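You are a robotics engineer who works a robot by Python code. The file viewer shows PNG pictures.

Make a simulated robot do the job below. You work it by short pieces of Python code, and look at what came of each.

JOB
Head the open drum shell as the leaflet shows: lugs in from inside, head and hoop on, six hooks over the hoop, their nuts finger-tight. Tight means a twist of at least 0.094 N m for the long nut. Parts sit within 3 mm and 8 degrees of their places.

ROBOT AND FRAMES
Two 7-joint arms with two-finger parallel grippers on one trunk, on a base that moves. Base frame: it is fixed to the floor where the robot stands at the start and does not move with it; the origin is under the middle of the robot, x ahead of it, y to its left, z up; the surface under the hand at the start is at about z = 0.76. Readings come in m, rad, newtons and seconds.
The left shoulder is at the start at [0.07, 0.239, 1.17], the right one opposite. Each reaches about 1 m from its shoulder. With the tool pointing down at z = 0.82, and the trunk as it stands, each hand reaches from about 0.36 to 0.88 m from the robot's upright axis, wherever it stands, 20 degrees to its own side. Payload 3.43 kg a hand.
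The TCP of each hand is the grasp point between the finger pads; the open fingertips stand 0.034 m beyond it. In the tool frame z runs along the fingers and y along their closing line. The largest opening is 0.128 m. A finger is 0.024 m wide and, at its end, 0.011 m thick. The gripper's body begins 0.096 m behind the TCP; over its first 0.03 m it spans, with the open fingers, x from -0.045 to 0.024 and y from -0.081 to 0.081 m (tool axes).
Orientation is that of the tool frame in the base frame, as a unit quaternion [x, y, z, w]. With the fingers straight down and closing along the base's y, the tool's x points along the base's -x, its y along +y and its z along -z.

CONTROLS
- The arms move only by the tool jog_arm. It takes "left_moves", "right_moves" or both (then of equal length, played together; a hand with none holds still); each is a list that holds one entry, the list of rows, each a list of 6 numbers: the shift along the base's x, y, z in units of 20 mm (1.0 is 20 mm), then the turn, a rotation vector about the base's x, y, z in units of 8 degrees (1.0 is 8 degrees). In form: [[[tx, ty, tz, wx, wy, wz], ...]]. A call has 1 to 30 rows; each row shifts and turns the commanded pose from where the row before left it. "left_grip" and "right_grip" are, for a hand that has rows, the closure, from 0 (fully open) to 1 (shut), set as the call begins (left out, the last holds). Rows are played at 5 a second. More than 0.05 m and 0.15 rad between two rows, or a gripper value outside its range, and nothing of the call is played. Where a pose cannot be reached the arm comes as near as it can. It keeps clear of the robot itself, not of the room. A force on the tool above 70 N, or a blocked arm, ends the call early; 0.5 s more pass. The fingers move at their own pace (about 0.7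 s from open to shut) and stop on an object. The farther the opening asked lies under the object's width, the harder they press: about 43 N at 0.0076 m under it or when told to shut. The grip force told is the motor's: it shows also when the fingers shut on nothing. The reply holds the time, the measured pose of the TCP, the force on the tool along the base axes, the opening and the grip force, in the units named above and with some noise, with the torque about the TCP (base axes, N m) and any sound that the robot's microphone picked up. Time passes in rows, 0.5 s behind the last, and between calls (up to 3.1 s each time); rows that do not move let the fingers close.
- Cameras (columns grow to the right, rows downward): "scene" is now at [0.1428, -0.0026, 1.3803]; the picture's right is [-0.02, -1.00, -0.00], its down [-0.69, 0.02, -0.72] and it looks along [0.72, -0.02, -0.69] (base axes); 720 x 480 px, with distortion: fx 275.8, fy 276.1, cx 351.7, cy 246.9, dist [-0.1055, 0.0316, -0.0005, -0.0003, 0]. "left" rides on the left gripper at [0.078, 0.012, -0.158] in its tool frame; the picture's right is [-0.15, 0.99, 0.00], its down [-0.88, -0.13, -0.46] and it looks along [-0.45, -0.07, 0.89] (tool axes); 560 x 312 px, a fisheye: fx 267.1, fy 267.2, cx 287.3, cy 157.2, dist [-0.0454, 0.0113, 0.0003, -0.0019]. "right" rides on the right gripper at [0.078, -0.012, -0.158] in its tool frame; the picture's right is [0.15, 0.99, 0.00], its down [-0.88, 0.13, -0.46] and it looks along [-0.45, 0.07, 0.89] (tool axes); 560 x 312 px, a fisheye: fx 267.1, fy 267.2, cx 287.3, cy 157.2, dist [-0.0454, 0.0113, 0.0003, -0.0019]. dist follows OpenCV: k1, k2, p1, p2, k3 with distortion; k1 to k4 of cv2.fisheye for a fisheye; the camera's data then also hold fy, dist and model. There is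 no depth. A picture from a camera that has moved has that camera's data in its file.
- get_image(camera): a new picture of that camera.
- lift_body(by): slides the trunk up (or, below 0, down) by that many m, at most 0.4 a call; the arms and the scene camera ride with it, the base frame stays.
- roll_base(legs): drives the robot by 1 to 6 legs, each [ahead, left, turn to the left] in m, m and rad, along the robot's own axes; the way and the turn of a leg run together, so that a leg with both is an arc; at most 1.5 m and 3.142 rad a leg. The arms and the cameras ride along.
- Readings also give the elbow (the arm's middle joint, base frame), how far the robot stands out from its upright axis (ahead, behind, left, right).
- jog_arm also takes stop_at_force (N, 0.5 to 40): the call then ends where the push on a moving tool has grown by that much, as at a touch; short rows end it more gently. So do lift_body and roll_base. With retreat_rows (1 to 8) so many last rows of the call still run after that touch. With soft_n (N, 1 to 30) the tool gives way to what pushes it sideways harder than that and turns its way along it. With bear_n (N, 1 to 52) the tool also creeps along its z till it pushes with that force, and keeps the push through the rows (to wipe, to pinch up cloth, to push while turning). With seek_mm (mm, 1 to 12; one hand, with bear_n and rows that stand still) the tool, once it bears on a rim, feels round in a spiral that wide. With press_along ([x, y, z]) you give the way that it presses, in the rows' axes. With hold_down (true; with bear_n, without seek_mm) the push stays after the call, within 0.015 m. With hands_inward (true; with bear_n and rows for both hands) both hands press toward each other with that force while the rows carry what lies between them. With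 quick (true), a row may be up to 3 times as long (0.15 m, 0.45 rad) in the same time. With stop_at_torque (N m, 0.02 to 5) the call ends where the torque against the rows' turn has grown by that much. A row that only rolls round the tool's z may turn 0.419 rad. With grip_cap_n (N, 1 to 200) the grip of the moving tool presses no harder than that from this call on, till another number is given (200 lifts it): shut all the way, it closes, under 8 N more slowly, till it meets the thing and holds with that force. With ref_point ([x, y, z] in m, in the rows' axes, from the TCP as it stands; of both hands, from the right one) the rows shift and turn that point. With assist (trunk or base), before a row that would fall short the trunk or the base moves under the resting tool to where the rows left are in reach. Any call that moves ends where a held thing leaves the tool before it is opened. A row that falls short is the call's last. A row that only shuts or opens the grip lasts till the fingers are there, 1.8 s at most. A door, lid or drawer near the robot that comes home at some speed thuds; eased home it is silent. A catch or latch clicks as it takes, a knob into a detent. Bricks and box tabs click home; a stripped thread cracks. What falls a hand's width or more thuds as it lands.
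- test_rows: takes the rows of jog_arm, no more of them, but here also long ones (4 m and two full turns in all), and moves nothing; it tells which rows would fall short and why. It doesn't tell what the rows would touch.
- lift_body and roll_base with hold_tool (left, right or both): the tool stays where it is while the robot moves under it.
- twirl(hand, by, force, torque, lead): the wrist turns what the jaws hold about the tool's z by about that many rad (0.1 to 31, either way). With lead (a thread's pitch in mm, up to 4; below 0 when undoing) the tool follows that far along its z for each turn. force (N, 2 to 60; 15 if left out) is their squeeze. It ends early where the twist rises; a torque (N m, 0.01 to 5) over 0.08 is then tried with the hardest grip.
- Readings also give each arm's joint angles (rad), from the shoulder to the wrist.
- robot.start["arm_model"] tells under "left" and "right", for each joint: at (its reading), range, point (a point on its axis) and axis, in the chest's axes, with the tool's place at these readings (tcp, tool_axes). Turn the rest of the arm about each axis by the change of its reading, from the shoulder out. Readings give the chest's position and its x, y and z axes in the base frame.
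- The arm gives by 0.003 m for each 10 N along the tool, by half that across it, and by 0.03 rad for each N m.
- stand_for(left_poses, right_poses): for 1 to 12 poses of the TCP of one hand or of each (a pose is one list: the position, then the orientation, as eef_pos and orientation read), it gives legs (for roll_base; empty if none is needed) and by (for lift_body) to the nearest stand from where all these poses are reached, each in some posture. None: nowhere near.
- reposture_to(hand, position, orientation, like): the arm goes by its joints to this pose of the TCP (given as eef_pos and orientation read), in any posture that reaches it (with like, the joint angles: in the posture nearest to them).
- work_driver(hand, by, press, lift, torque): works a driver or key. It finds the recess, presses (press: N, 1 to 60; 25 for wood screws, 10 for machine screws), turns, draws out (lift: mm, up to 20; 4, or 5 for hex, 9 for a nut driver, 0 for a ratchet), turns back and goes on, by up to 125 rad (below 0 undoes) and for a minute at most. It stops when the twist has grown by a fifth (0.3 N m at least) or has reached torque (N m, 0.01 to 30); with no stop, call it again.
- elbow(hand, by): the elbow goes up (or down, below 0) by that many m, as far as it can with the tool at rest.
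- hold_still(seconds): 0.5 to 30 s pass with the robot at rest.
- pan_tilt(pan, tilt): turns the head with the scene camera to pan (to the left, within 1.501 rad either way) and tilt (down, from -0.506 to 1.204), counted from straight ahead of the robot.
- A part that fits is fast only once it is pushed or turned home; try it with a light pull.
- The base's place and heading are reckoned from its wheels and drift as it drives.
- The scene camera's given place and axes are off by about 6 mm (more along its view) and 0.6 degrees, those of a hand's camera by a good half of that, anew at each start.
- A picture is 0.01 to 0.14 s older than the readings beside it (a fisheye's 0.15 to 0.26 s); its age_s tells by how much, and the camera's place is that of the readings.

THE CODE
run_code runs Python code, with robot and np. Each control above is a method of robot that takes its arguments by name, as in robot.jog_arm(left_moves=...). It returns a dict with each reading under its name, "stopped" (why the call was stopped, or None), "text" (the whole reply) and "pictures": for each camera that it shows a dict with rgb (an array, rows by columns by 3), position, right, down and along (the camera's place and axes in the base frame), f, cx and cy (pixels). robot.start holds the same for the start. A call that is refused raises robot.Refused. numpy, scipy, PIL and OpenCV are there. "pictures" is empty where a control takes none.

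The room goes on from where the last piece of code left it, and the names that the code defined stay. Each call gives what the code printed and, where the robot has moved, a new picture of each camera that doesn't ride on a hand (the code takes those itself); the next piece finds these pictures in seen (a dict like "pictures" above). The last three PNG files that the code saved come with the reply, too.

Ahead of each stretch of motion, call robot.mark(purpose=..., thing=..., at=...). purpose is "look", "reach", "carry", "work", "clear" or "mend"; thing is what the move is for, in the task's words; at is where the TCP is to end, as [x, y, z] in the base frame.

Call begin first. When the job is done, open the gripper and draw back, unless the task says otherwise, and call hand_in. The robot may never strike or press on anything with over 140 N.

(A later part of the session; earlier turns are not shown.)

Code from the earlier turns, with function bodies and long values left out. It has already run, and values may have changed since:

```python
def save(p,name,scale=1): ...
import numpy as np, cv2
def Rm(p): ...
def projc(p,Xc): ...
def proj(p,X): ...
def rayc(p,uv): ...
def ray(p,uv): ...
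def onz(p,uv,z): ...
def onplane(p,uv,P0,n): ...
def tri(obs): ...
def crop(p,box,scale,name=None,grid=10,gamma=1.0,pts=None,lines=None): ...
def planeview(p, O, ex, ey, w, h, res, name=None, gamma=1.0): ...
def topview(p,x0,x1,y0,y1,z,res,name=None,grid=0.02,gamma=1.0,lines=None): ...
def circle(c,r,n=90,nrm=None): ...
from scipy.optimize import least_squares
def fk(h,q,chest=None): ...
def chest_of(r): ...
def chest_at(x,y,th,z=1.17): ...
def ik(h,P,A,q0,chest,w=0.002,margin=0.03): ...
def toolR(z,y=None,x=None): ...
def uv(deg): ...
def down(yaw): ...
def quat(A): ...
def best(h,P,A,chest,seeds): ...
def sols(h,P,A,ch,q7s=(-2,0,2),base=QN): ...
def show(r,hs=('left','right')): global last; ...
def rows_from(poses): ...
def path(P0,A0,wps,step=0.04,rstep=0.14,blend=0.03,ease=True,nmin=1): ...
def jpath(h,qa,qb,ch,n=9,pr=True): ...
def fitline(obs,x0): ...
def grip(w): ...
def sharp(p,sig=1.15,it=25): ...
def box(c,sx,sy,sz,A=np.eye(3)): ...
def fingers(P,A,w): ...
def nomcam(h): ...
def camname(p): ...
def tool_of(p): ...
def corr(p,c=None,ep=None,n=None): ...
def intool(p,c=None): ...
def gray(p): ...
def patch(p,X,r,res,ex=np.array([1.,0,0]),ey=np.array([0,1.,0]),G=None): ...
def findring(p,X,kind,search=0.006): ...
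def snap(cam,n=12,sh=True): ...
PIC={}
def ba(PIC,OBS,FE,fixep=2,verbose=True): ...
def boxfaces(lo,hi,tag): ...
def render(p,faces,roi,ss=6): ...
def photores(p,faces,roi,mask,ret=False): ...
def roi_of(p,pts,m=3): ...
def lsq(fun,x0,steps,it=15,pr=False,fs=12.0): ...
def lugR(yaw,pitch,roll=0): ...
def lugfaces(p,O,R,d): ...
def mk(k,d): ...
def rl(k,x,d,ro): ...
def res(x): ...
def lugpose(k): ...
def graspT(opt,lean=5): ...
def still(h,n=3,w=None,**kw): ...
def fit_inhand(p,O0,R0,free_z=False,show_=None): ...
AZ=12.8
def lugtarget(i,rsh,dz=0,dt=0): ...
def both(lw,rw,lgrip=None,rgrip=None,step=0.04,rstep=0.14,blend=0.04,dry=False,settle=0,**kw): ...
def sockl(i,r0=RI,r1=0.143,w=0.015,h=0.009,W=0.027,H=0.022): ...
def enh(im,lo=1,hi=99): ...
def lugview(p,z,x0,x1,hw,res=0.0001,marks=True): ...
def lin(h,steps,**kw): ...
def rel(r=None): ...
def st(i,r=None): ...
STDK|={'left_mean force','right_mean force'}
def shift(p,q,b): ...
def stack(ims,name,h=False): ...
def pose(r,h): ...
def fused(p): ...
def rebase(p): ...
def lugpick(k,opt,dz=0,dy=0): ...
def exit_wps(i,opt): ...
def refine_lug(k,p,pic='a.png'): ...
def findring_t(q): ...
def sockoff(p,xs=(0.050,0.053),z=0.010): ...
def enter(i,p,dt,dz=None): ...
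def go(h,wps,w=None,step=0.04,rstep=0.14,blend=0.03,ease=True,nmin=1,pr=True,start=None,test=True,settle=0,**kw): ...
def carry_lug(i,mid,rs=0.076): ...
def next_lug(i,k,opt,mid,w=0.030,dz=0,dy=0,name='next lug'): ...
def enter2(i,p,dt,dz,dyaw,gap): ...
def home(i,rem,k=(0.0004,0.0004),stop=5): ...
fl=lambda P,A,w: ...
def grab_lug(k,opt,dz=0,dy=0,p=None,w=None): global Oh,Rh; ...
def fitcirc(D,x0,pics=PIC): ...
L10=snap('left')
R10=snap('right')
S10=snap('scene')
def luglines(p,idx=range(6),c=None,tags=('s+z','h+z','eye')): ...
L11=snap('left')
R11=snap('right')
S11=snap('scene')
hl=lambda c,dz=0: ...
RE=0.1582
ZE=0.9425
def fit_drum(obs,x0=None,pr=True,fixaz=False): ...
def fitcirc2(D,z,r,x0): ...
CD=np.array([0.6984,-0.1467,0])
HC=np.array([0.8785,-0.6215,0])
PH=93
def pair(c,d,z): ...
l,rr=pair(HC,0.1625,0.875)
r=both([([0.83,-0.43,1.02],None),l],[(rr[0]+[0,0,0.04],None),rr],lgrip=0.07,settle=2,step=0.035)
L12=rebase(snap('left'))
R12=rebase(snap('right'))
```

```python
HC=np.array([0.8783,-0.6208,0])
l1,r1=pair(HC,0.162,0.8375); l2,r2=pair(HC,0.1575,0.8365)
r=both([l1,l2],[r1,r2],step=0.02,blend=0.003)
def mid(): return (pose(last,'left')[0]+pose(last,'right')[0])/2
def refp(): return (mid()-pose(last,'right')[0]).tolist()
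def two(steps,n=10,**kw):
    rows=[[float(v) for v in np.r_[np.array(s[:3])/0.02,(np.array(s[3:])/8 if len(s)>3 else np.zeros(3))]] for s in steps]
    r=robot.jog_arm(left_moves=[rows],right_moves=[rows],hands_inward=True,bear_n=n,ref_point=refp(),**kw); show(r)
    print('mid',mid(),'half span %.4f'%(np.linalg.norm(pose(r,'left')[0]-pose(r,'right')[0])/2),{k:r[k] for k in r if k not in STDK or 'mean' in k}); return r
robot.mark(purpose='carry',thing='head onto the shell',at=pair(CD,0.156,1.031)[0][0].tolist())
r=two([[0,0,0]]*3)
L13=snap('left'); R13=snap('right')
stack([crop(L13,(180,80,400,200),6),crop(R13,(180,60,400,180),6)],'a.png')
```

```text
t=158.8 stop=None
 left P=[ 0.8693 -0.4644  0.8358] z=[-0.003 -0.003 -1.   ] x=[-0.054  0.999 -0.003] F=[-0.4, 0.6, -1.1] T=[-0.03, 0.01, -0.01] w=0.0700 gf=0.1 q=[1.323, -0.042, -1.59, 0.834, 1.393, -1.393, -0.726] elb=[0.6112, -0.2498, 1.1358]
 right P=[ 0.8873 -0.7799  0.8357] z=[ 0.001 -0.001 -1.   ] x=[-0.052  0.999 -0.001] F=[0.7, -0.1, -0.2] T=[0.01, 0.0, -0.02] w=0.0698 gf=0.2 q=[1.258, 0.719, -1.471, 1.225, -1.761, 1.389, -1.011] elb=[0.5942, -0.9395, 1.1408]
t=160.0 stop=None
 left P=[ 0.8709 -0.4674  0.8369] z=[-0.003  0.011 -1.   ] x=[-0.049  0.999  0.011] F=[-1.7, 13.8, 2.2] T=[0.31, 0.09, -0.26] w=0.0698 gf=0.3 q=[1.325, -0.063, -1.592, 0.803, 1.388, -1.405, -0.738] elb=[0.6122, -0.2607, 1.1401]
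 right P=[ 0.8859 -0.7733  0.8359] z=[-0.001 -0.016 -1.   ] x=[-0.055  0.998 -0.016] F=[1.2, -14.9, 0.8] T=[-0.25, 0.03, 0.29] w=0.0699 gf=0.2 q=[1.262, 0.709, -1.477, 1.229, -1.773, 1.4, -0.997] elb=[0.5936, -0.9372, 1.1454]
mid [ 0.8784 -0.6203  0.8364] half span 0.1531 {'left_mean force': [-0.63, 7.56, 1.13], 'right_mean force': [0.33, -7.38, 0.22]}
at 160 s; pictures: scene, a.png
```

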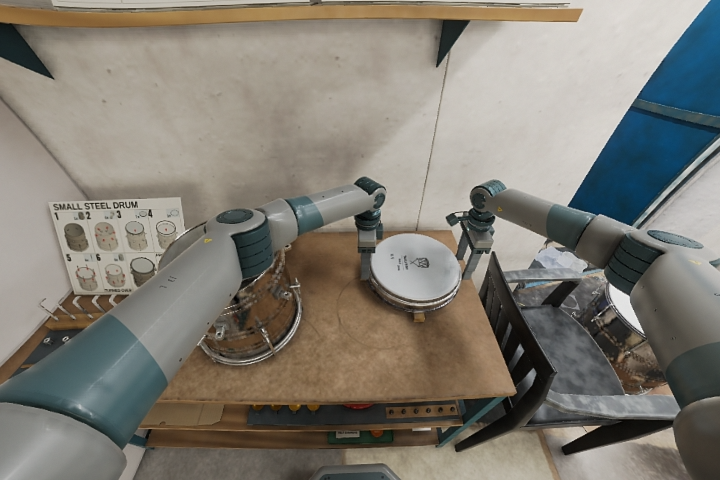

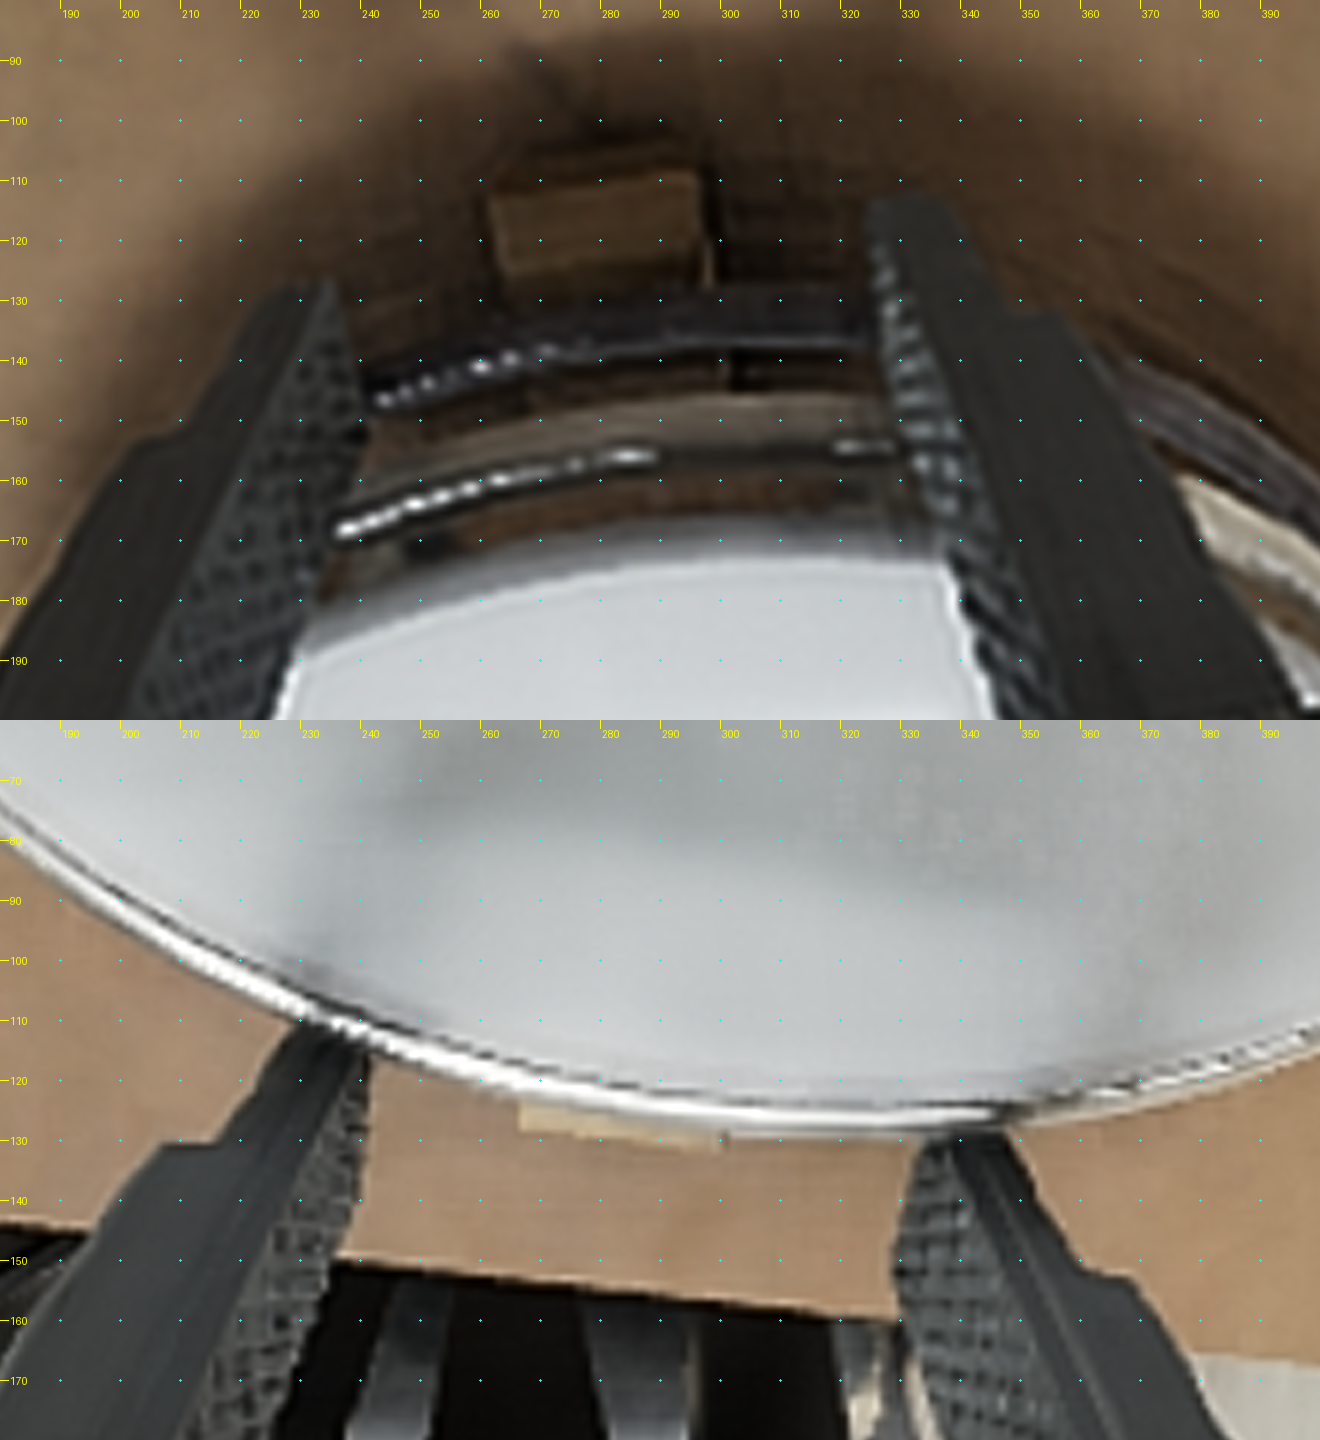

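```python
r=two([[0,0,0.003],[0,0,0.006],[0,0,0.01],[0,0,0.015],[0,0,0.016],[0,0,0.01],[0,0,0],[0,0,0]],n=12)
L14=snap('left'); R14=snap('right'); S14=snap('scene')
stack([crop(L14,(180,80,400,200),6),crop(R14,(180,60,400,180),6)],'a.png')
crop(S14,(340,200,500,330),8,'b.png',lines=hl(np.r_[mid()[:2],0],mid()[2]-0.8364))
```

```text
t=161.7 stop=None
 left P=[ 0.8699 -0.4662  0.8942] z=[-0.002  0.01  -1.   ] x=[-0.05   0.999  0.01 ] F=[-1.7, 11.4, -0.7] T=[0.27, 0.03, -0.23] w=0.0699 gf=0.1 q=[1.395, -0.024, -1.546, 0.906, 1.405, -1.489, -0.688] elb=[0.6138, -0.2431, 1.1699]
 right P=[ 0.8863 -0.7747  0.8937] z=[-0.001 -0.016 -1.   ] x=[-0.055  0.998 -0.016] F=[1.1, -10.9, -1.6] T=[-0.25, 0.01, 0.23] w=0.0699 gf=0.6 q=[1.337, 0.74, -1.456, 1.299, -1.742, 1.489, -0.97] elb=[0.5958, -0.9473, 1.165]
mid [ 0.8781 -0.6204  0.8939] half span 0.1544 {'left_mean force': [-1.51, 12.41, -0.3], 'right_mean force': [1.07, -12.33, -0.42]}
at 162 s; pictures: scene, a.png, b.png
```

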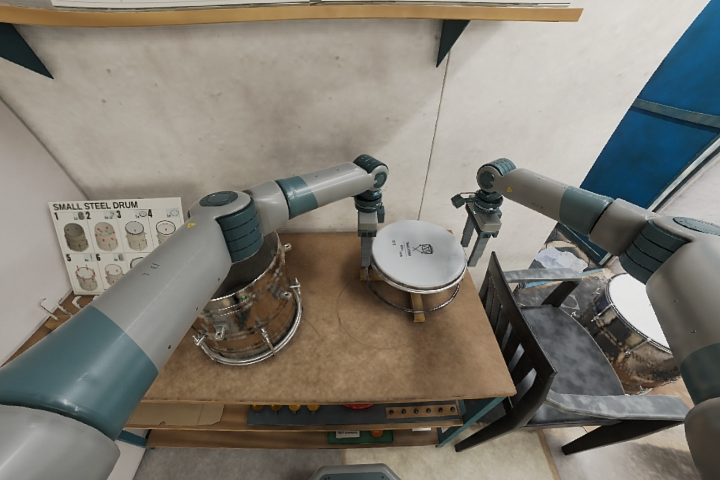

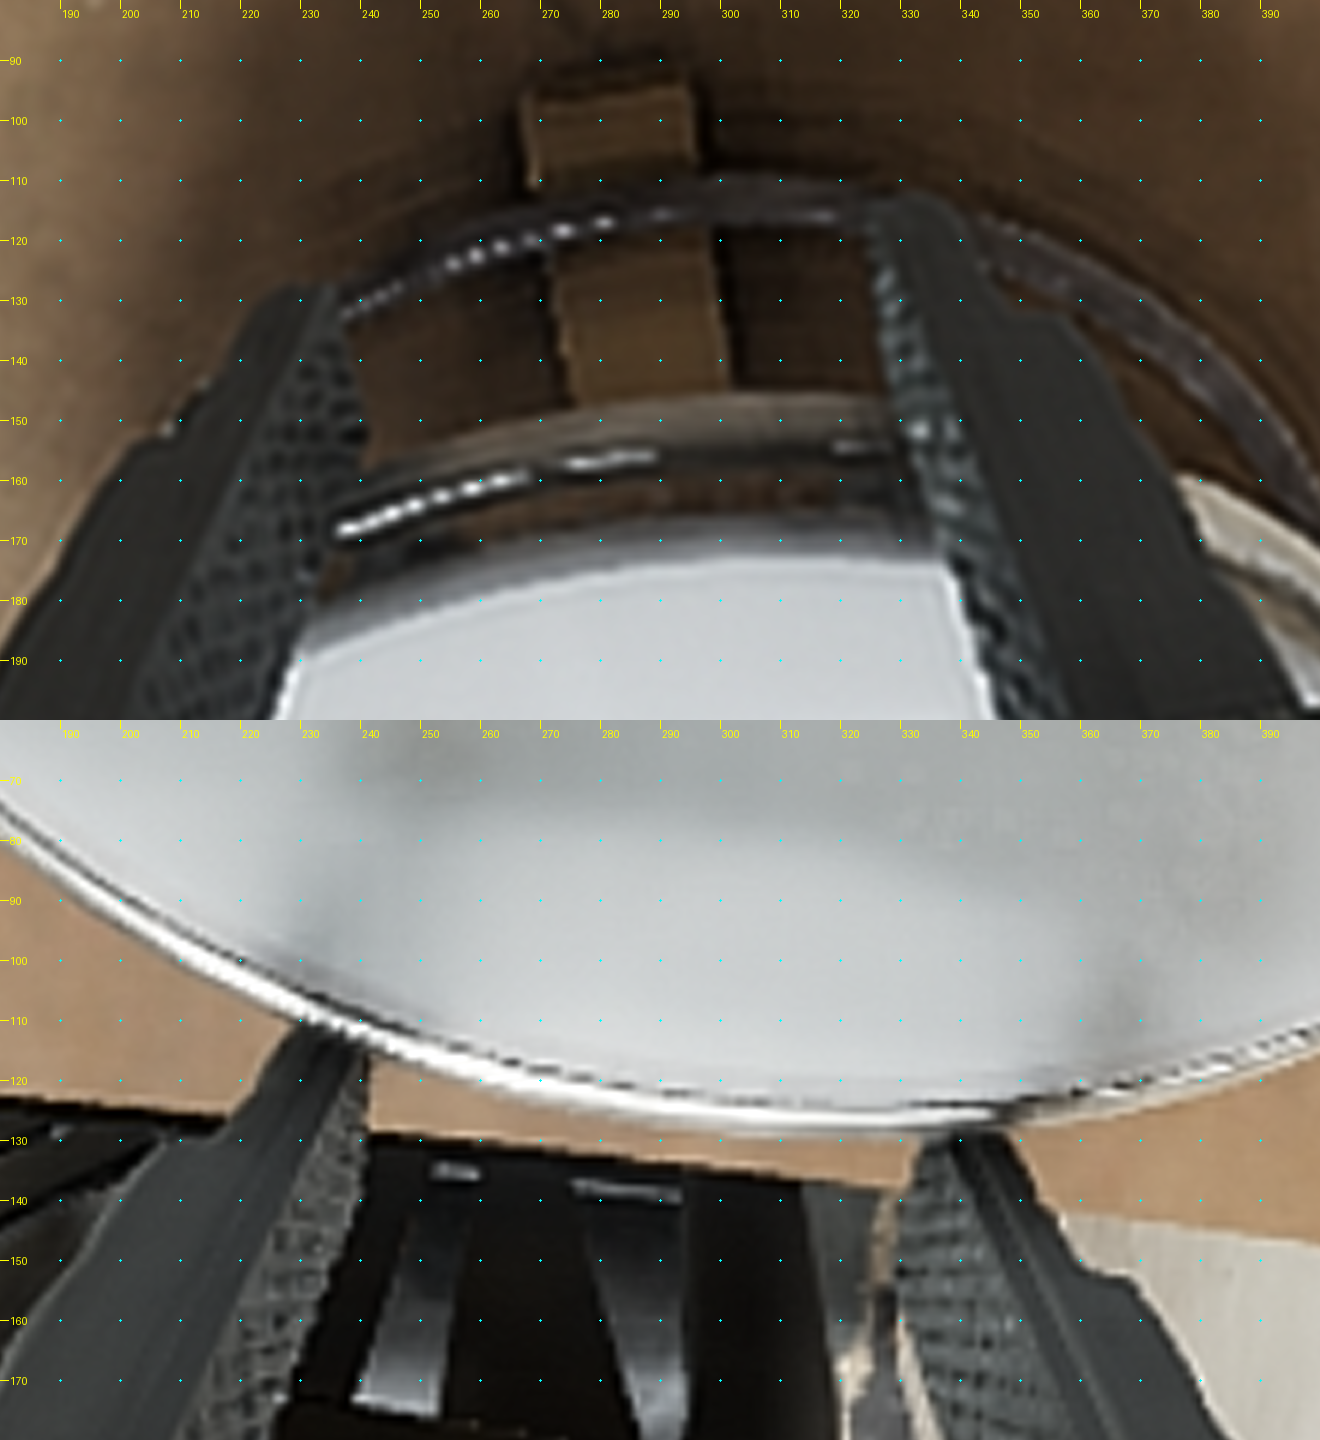

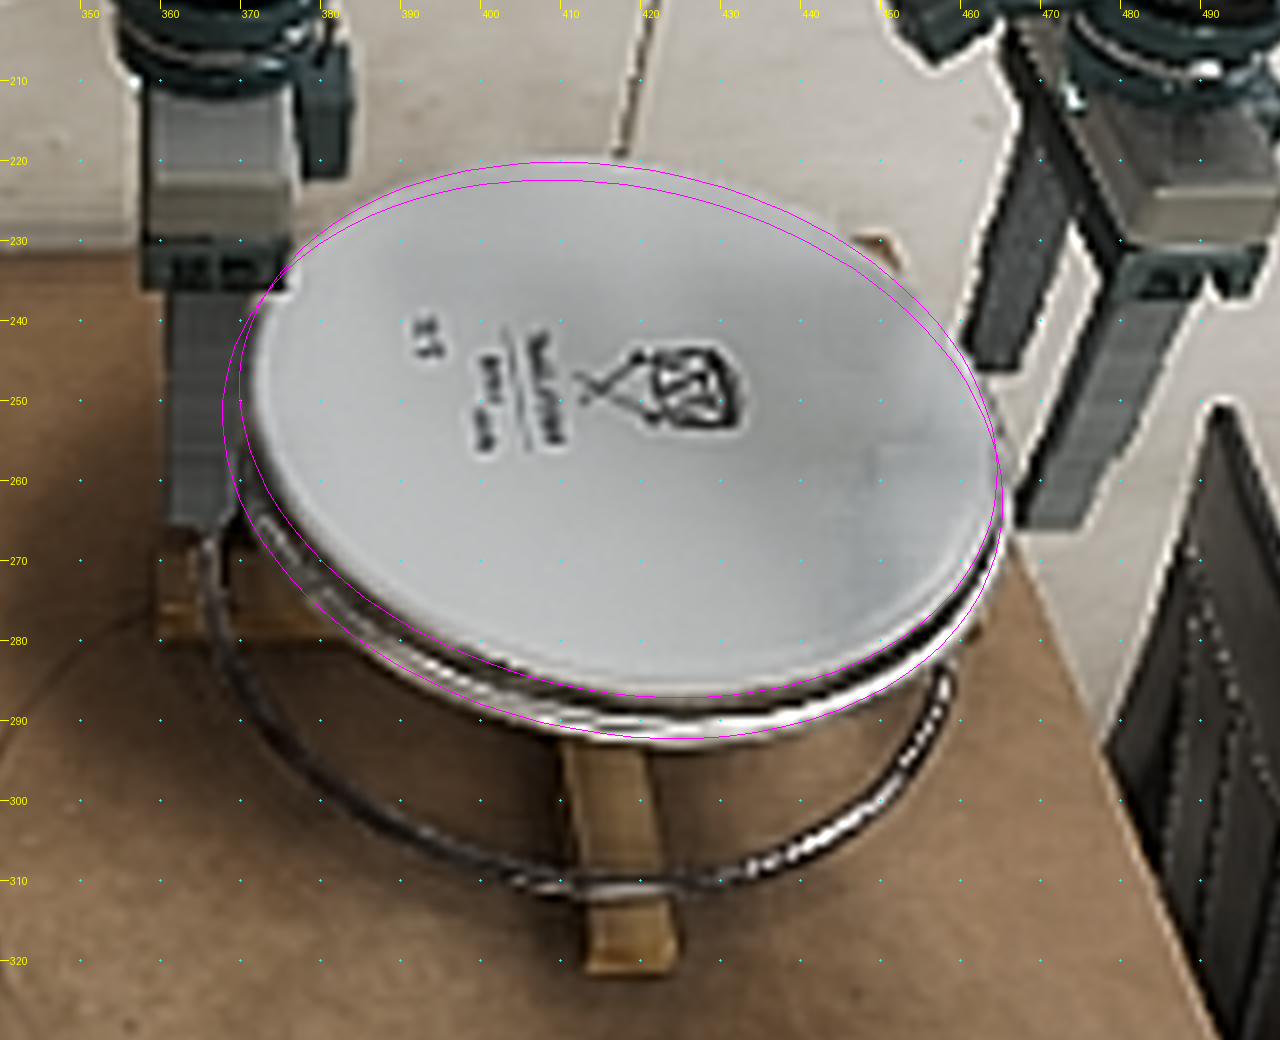

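```python
def steps_to(wps,step=0.035,blend=0.05):
    pp=path(mid(),np.eye(3),[(w,None) for w in wps],step=step,blend=blend); return [list(b[0]-a[0]) for a,b in zip(pp[:-1],pp[1:])]
S_=steps_to([[0.86,-0.585,1.06],[0.82,-0.48,1.085],[0.72,-0.2,1.085],[CD[0],CD[1],1.072]])
rows=[[float(v) for v in np.r_[np.array(s)/0.02,0,0,0]] for s in S_]; t=robot.test_rows(left_moves=[rows],right_moves=[rows])['text']; print(len(rows),t)
if 'every row' in t:
    r=two(S_+[[0,0,0]]*3,n=12)
    L15=rebase(snap('left')); R15=rebase(snap('right')); S15=snap('scene')
    hc=np.r_[mid()[:2],0]; dz=mid()[2]-0.8364
    crop(L15,(120,40,470,230),4.6,'a.png',lines=hl(hc,dz)+luglines(L15,(0,1,2),tags=('s+z','eye')))
    crop(S15,(140,180,330,370),7,'b.png',lines=hl(hc,dz)+luglines(S15,(2,3,4),tags=('eye',)))
    crop(R15,(100,0,480,200),4.2,'c.png',lines=hl(hc,dz)+luglines(R15,(3,4,5),tags=('s+z','eye')))
```

```text
20 every row is in reach
t=167.0 stop=None
 left P=[ 0.6912 -0.0426  1.0755] z=[ 0.004 -0.004 -1.   ] x=[-0.052  0.999 -0.004] F=[0.2, 0.2, 0.3] T=[-0.03, 0.02, 0.03] w=0.0695 gf=0.1 q=[1.471, 1.018, -1.241, 1.791, 1.569, -1.815, -0.855] elb=[0.4067, 0.131, 1.2281]
 right P=[ 0.7035 -0.2508  1.0747] z=[ 0.  0. -1.] x=[-0.054  0.999  0.   ] F=[0.2, 0.0, 0.3] T=[-0.01, 0.02, 0.02] w=0.0698 gf=0.0 q=[1.599, -0.141, -1.412, 1.276, -1.593, 1.723, -0.105] elb=[0.6481, -0.5833, 1.2593]
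mid [ 0.6973 -0.1467  1.0751] half span 0.1043 {'left_mean force': [-0.03, -0.1, -0.06], 'right_mean force': [0.0, 0.19, -0.03], 'heard': 'thud'}
at 167 s; pictures: scene, a.png, b.png, c.png
```

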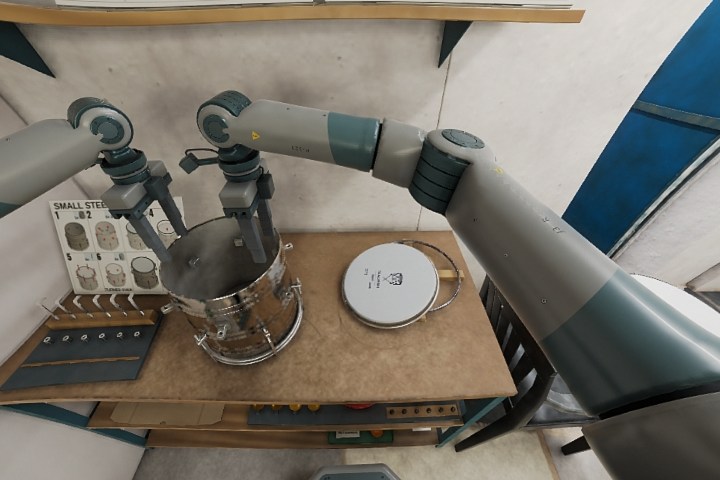

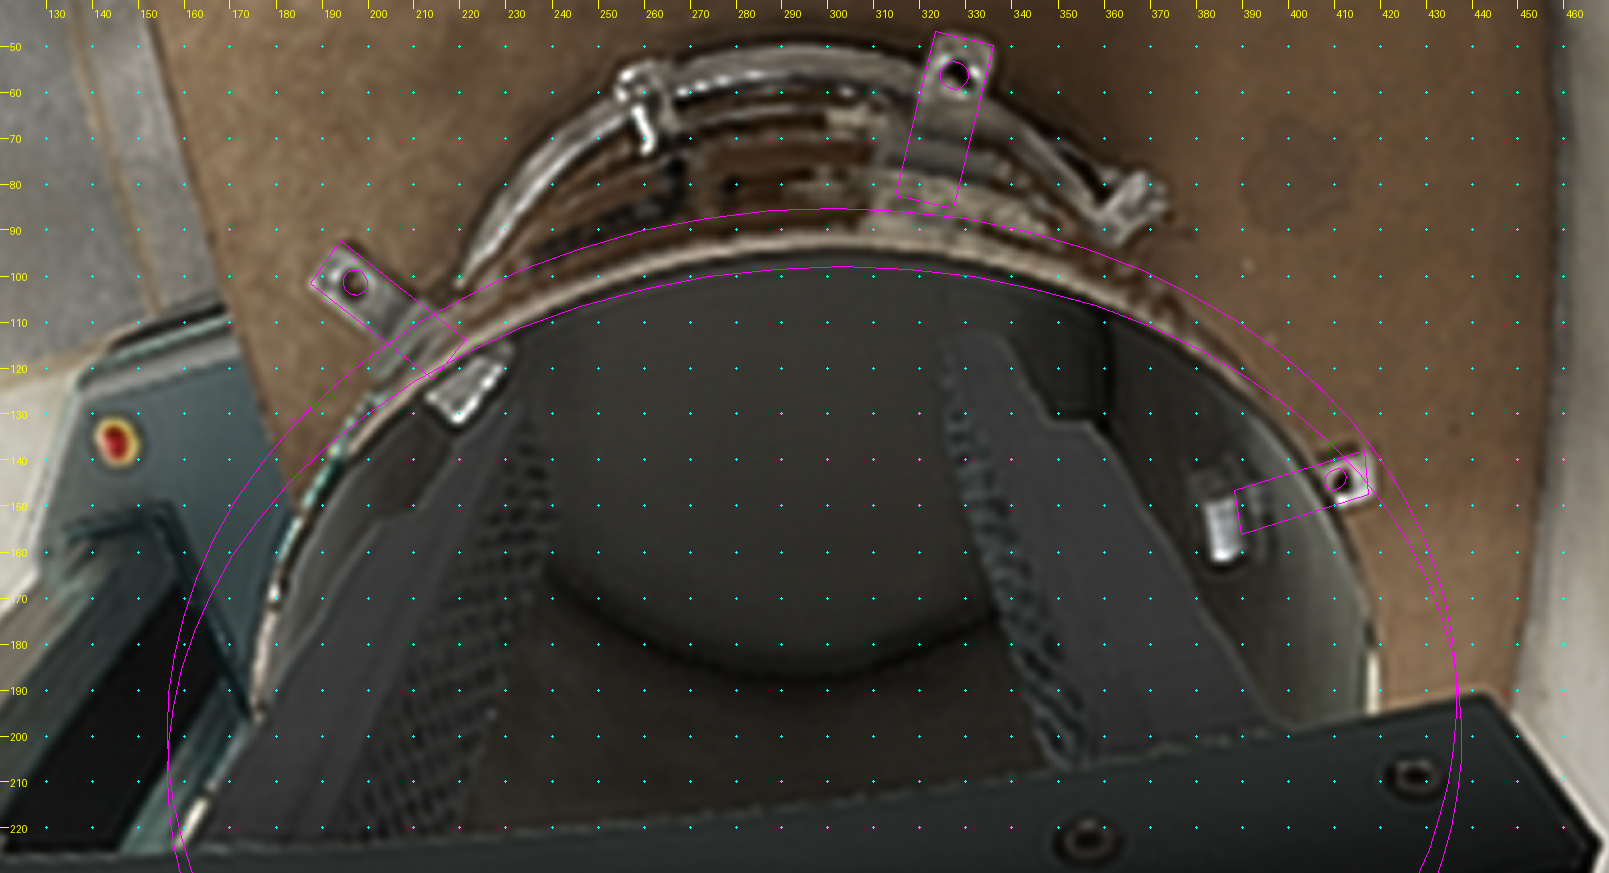

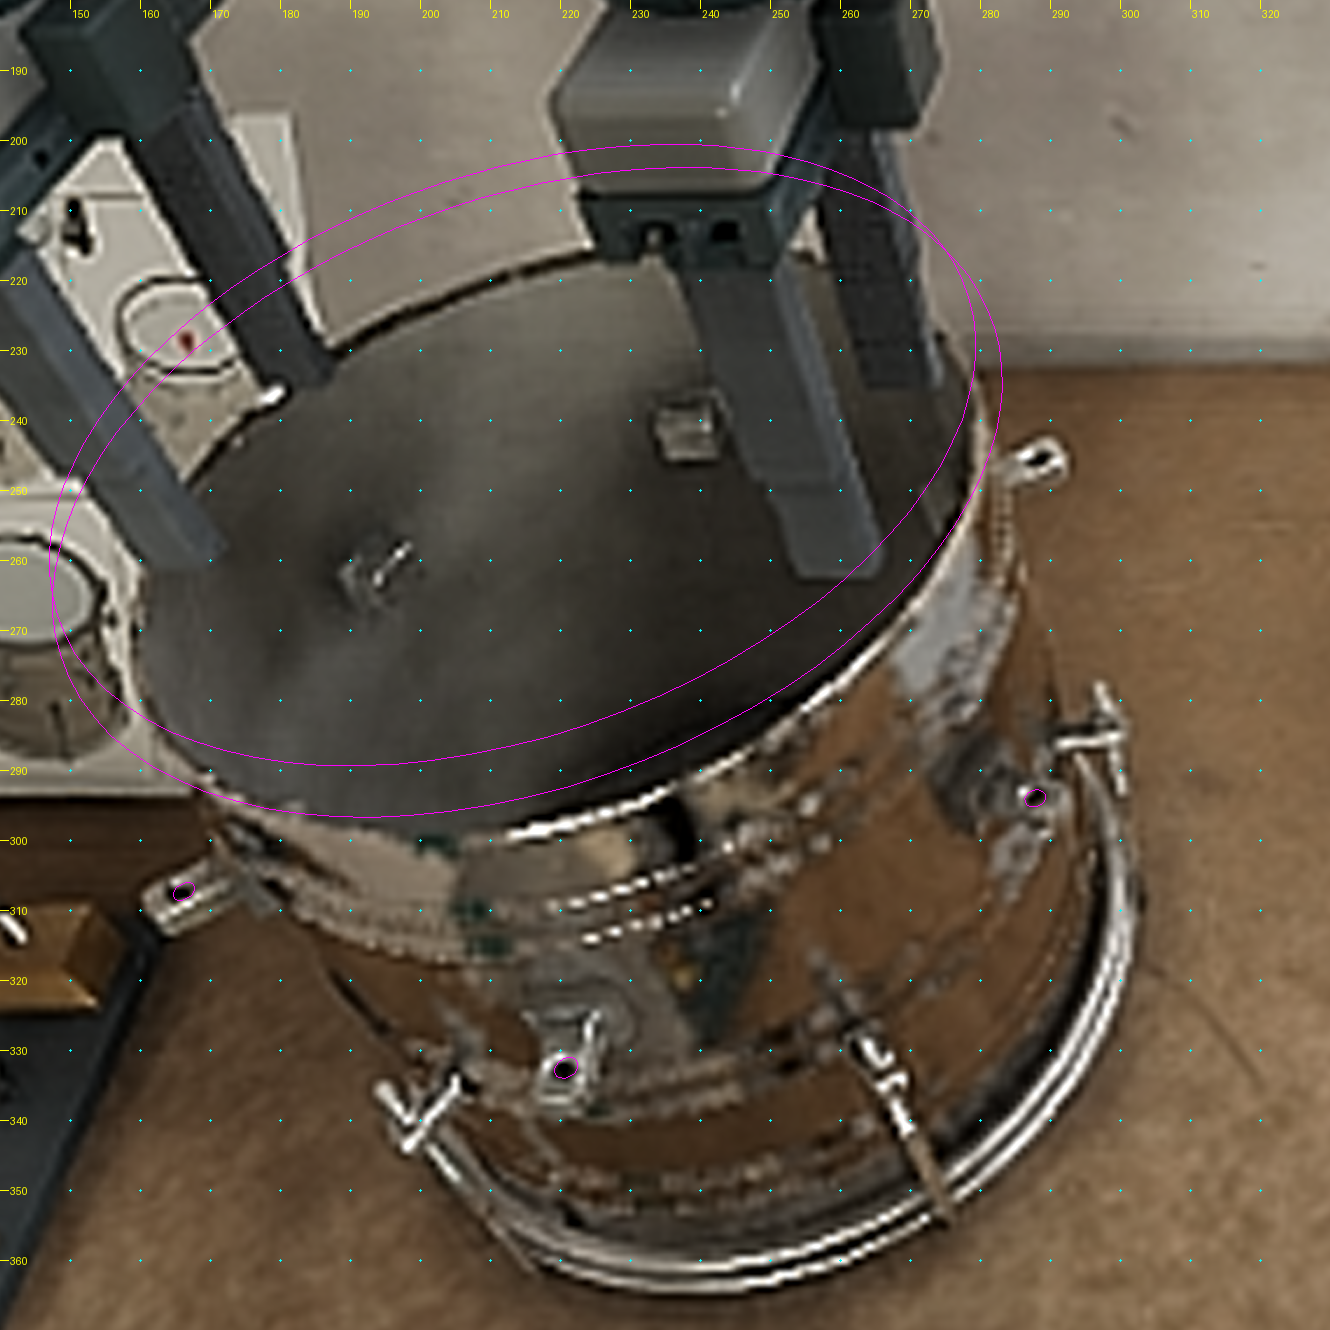

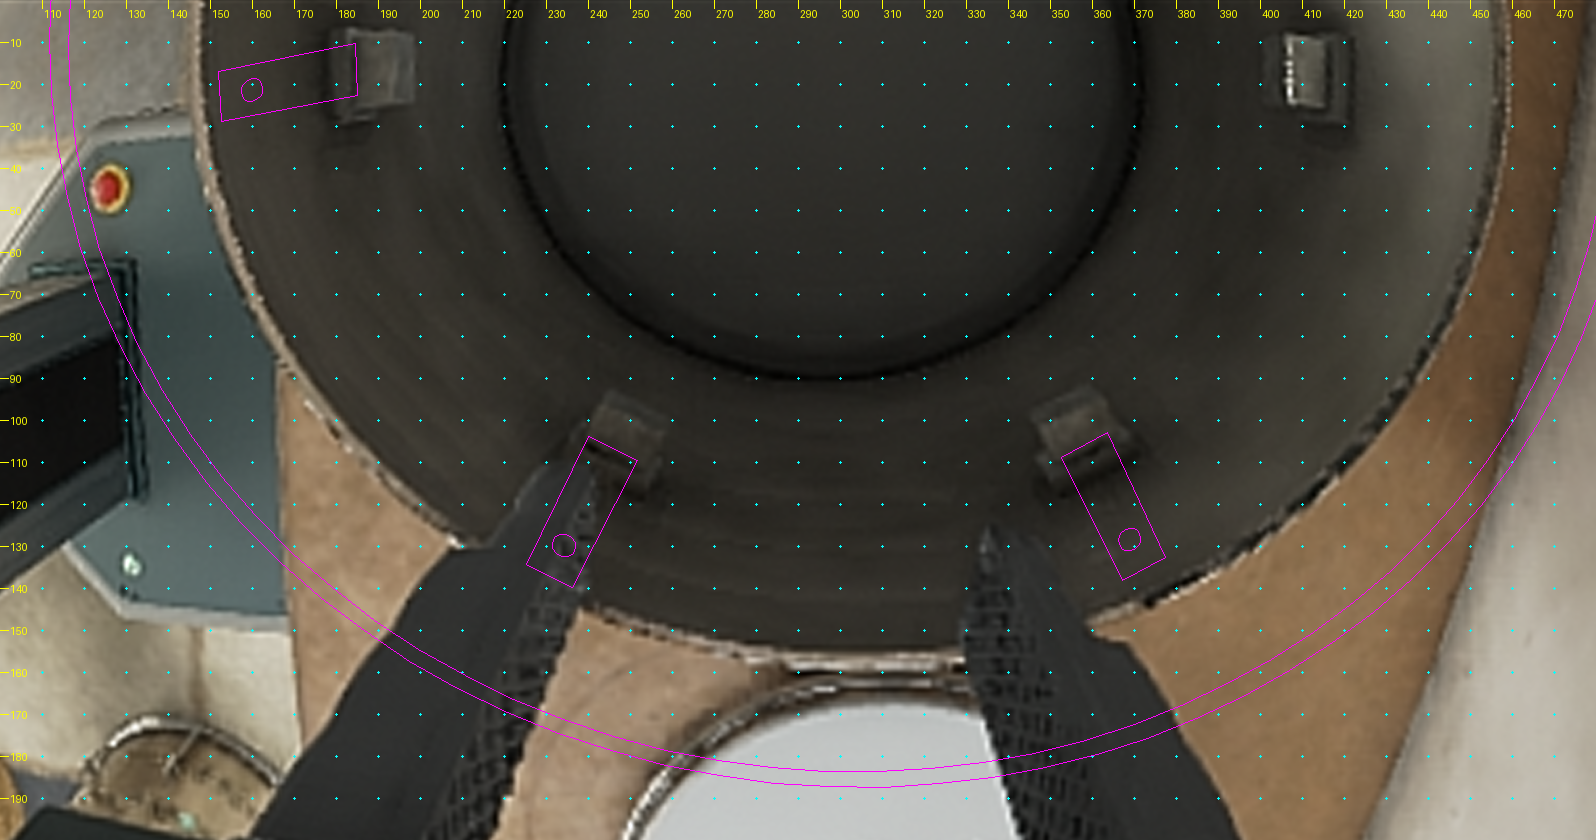

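```python
S15=snap('scene',32)
crop(S15,(330,225,480,340),10,'a.png',gamma=0.85)
crop(R15,(230,150,400,235),9,'b.png')
print(last['text'][-600:])
```

```text
er_force: 0.0
right_joint angles: [1.599, -0.141, -1.412, 1.276, -1.593, 1.723, -0.105]
right_elbow: [0.6481, -0.5833, 1.2593]
left joints allow a turn about the tool's z of: [2.094, -3.84]
right joints allow a turn about the tool's z of: [3.142, -2.793]
trunk travel left (down, up): [-0.725, 0.215]
robot x, y, heading: [0.1474, -0.4854, 0.102]
stands out: [0.651, 0.299, 0.671, 0.305]
chest position: [0.1522, -0.4829, 1.2436]
chest axes: [[0.9949, 0.1003, -0.0044], [-0.1003, 0.995, -0.0021], [0.0041, 0.0025, 1.0]]
head pan, tilt: [-0.021, 0.761]
heard: thud
stops so far: 1, the hardest at 75 N
at 167 s; pictures: a.png, b.png
```

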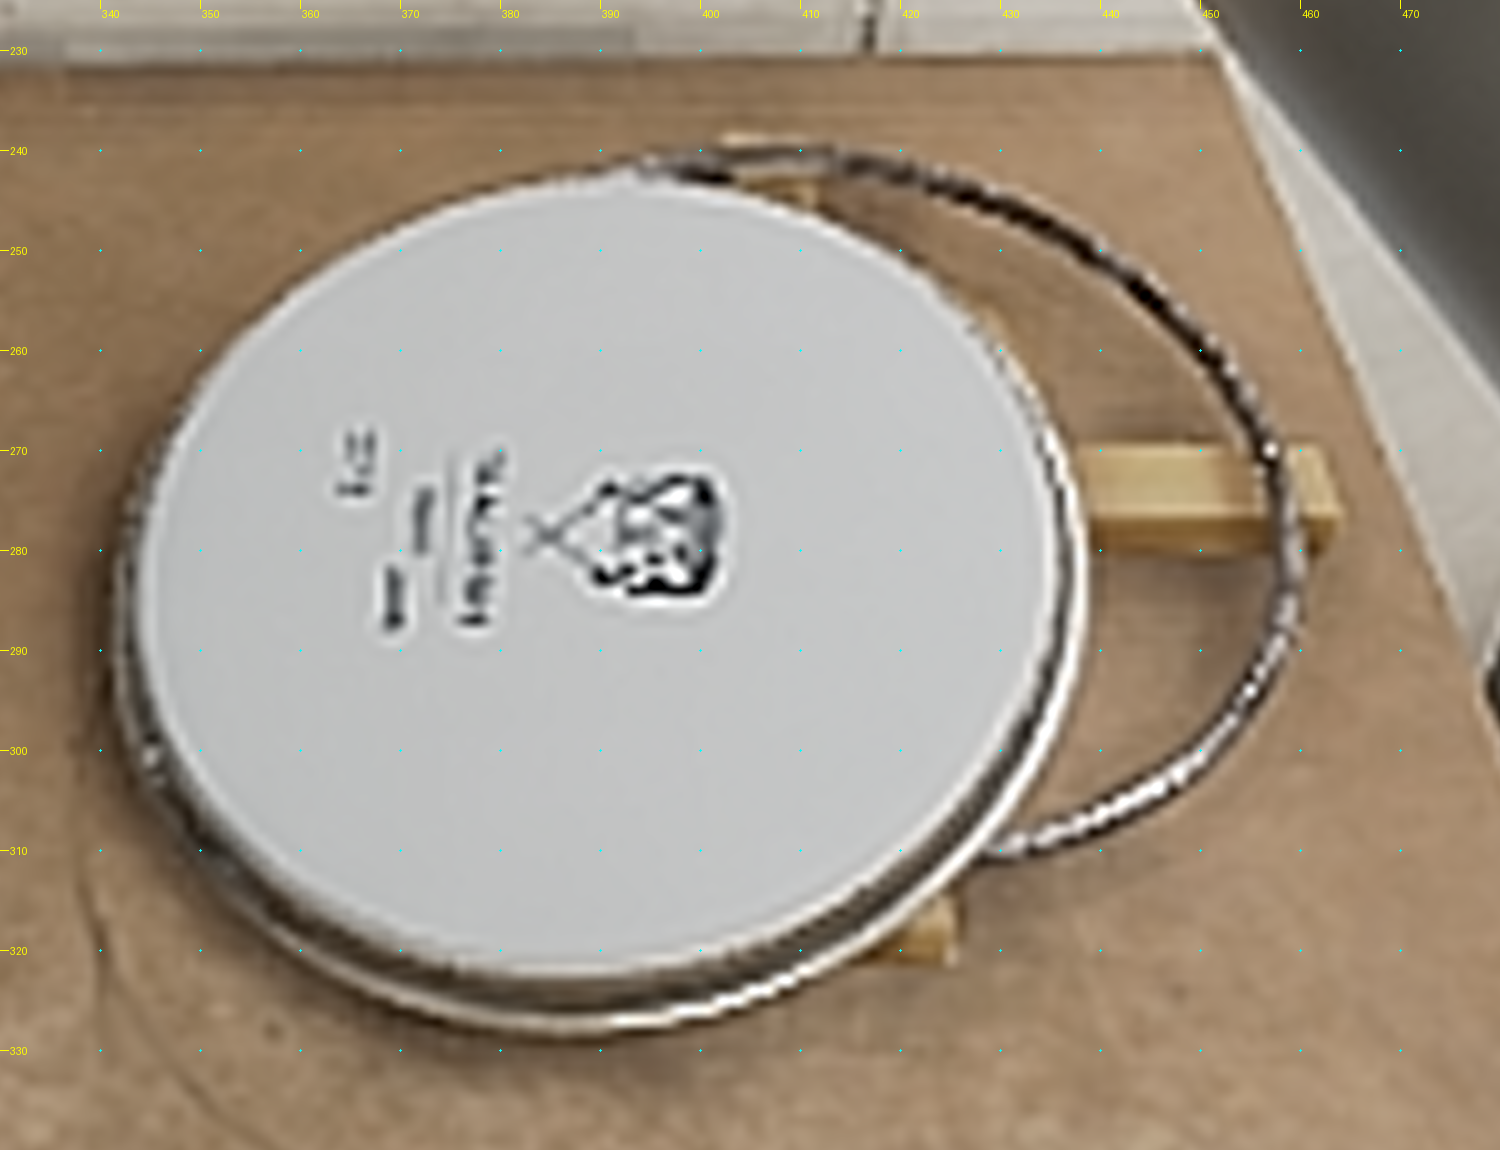

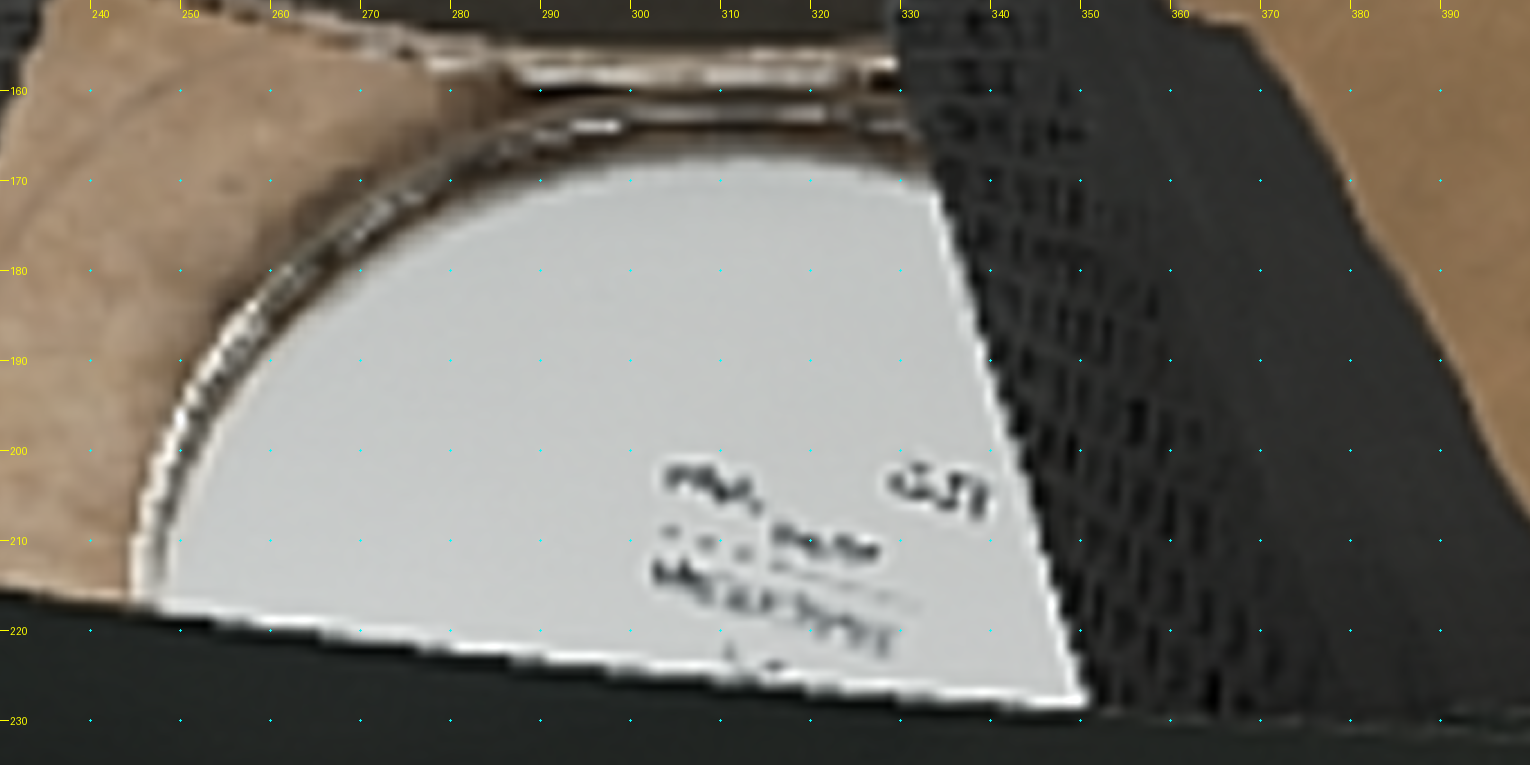

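```python
def ring(c,n,r,h=0,N=720):
    n=np.array(n)/np.linalg.norm(n); e1=np.cross([0,1,0],n); e1/=np.linalg.norm(e1); e2=np.cross(n,e1); t=np.linspace(0,2*np.pi,N)
    return np.array(c)+h*n+r*(np.outer(np.cos(t),e1)+np.outer(np.sin(t),e2))
def cres(p,Cv,pts):
    C_=proj(p,Cv); N=len(C_)-1; o=[]
    for q in pts:
        j=np.argmin(((C_[:N]-q)**2).sum(1)); t=C_[(j+1)%N]-C_[(j-1)%N]; t/=np.linalg.norm(t); o.append(t[0]*(q[1]-C_[j][1])-t[1]*(q[0]-C_[j][0]))
    return o
def fit_head(D,x0):
    def res(x):
        o=[]
        for p,kind,pts in D: o+=cres(p,ring(x[:3],[x[3],x[4],1],*{'w':(0.1372,0.014),'b':(0.1428,0),'h':(0.1442,0)}[kind]),pts)
        return o
    s=least_squares(res,x0,x_scale=[1e-3]*3+[0.01]*2,loss='soft_l1'); print(s.x,'rms %.2f'%np.sqrt(np.mean(s.fun**2)),'tilt %.1f toward az %.0f'%(np.degrees(np.arctan(np.hypot(*s.x[3:]))),np.degrees(np.arctan2(s.x[4],s.x[3])))); return s.x
D=[(S15,'w',[(344,285),(347,271),(355,258),(370,247.5),(390,242.7),(410,246.3),(425,256),(434,271),(435.5,284),(432,297),(422,310),(405,319.7),(388,322.5),(370,320),(355,311.5),(346,298)]),
(S15,'b',[(342,290),(345,304),(355,316.5),(370,324.7),(388,327.5),(405,325.3),(420,317),(432,303),(437.8,285),(436.5,272)]),
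(R15,'w',[(248.5,213),(252,199),(262,185),(278,173.5),(295,168),(312,166.5),(330,169)]),(R15,'b',[(245.5,212),(249.5,197),(257,185),(270,173.5),(285,166),(300,163),(315,162.3),(328,163.3)])]
XH=fit_head(D,[0.81,-0.54,0.8,-0.1,0.1]); nH=np.array([XH[3],XH[4],1]); nH/=np.linalg.norm(nH)
for a in range(0,360,30):
    e=uv(a)-nH*(uv(a)@nH); e/=np.linalg.norm(e); X=XH[:3]+0.1428*e; print(a,X,'dist from rack centre %.3f az %.0f'%(np.hypot(*(X-HC)[:2]),np.degrees(np.arctan2(*(X-HC)[1::-1]))%360))
print(fitcirc2([(S15,[(410,240.5),(425,244.3),(440,250.7),(452,262),(458.7,280),(456,293),(445,304),(430,310)])],0.7834,0.1442,HC[:2]))
```

```text
[ 0.8164 -0.5402  0.8041 -0.1262  0.2061] rms 0.59 tilt 13.6 toward az 121
0 [ 0.9581 -0.5367  0.8212] dist from rack centre 0.116 az 47
30 [ 0.94   -0.4686  0.8049] dist from rack centre 0.164 az 68
60 [ 0.8902 -0.419   0.7884] dist from rack centre 0.202 az 87
90 [ 0.82   -0.4003  0.7757] dist from rack centre 0.228 az 105
120 [ 0.7472 -0.4199  0.7706] dist from rack centre 0.240 az 123
150 [ 0.6937 -0.4732  0.7748] dist from rack centre 0.236 az 141
180 [ 0.6747 -0.5437  0.7869] dist from rack centre 0.218 az 159
210 [ 0.6928 -0.6118  0.8032] dist from rack centre 0.186 az 177
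240 [ 0.7426 -0.6614  0.8197] dist from rack centre 0.142 az 197
270 [ 0.8128 -0.6801  0.8325] dist from rack centre 0.088 az 222
300 [ 0.8856 -0.6605  0.8376] dist from rack centre 0.040 az 280
330 [ 0.9391 -0.6071  0.8334] dist from rack centre 0.062 az 13
(array([ 0.8787, -0.6212]), array([ 3.3, -2.3,  0.7, -0.2, -0.5,  0.7,  0.1,  1.3]))
at 167 s; pictures: none, as the robot has not moved
```

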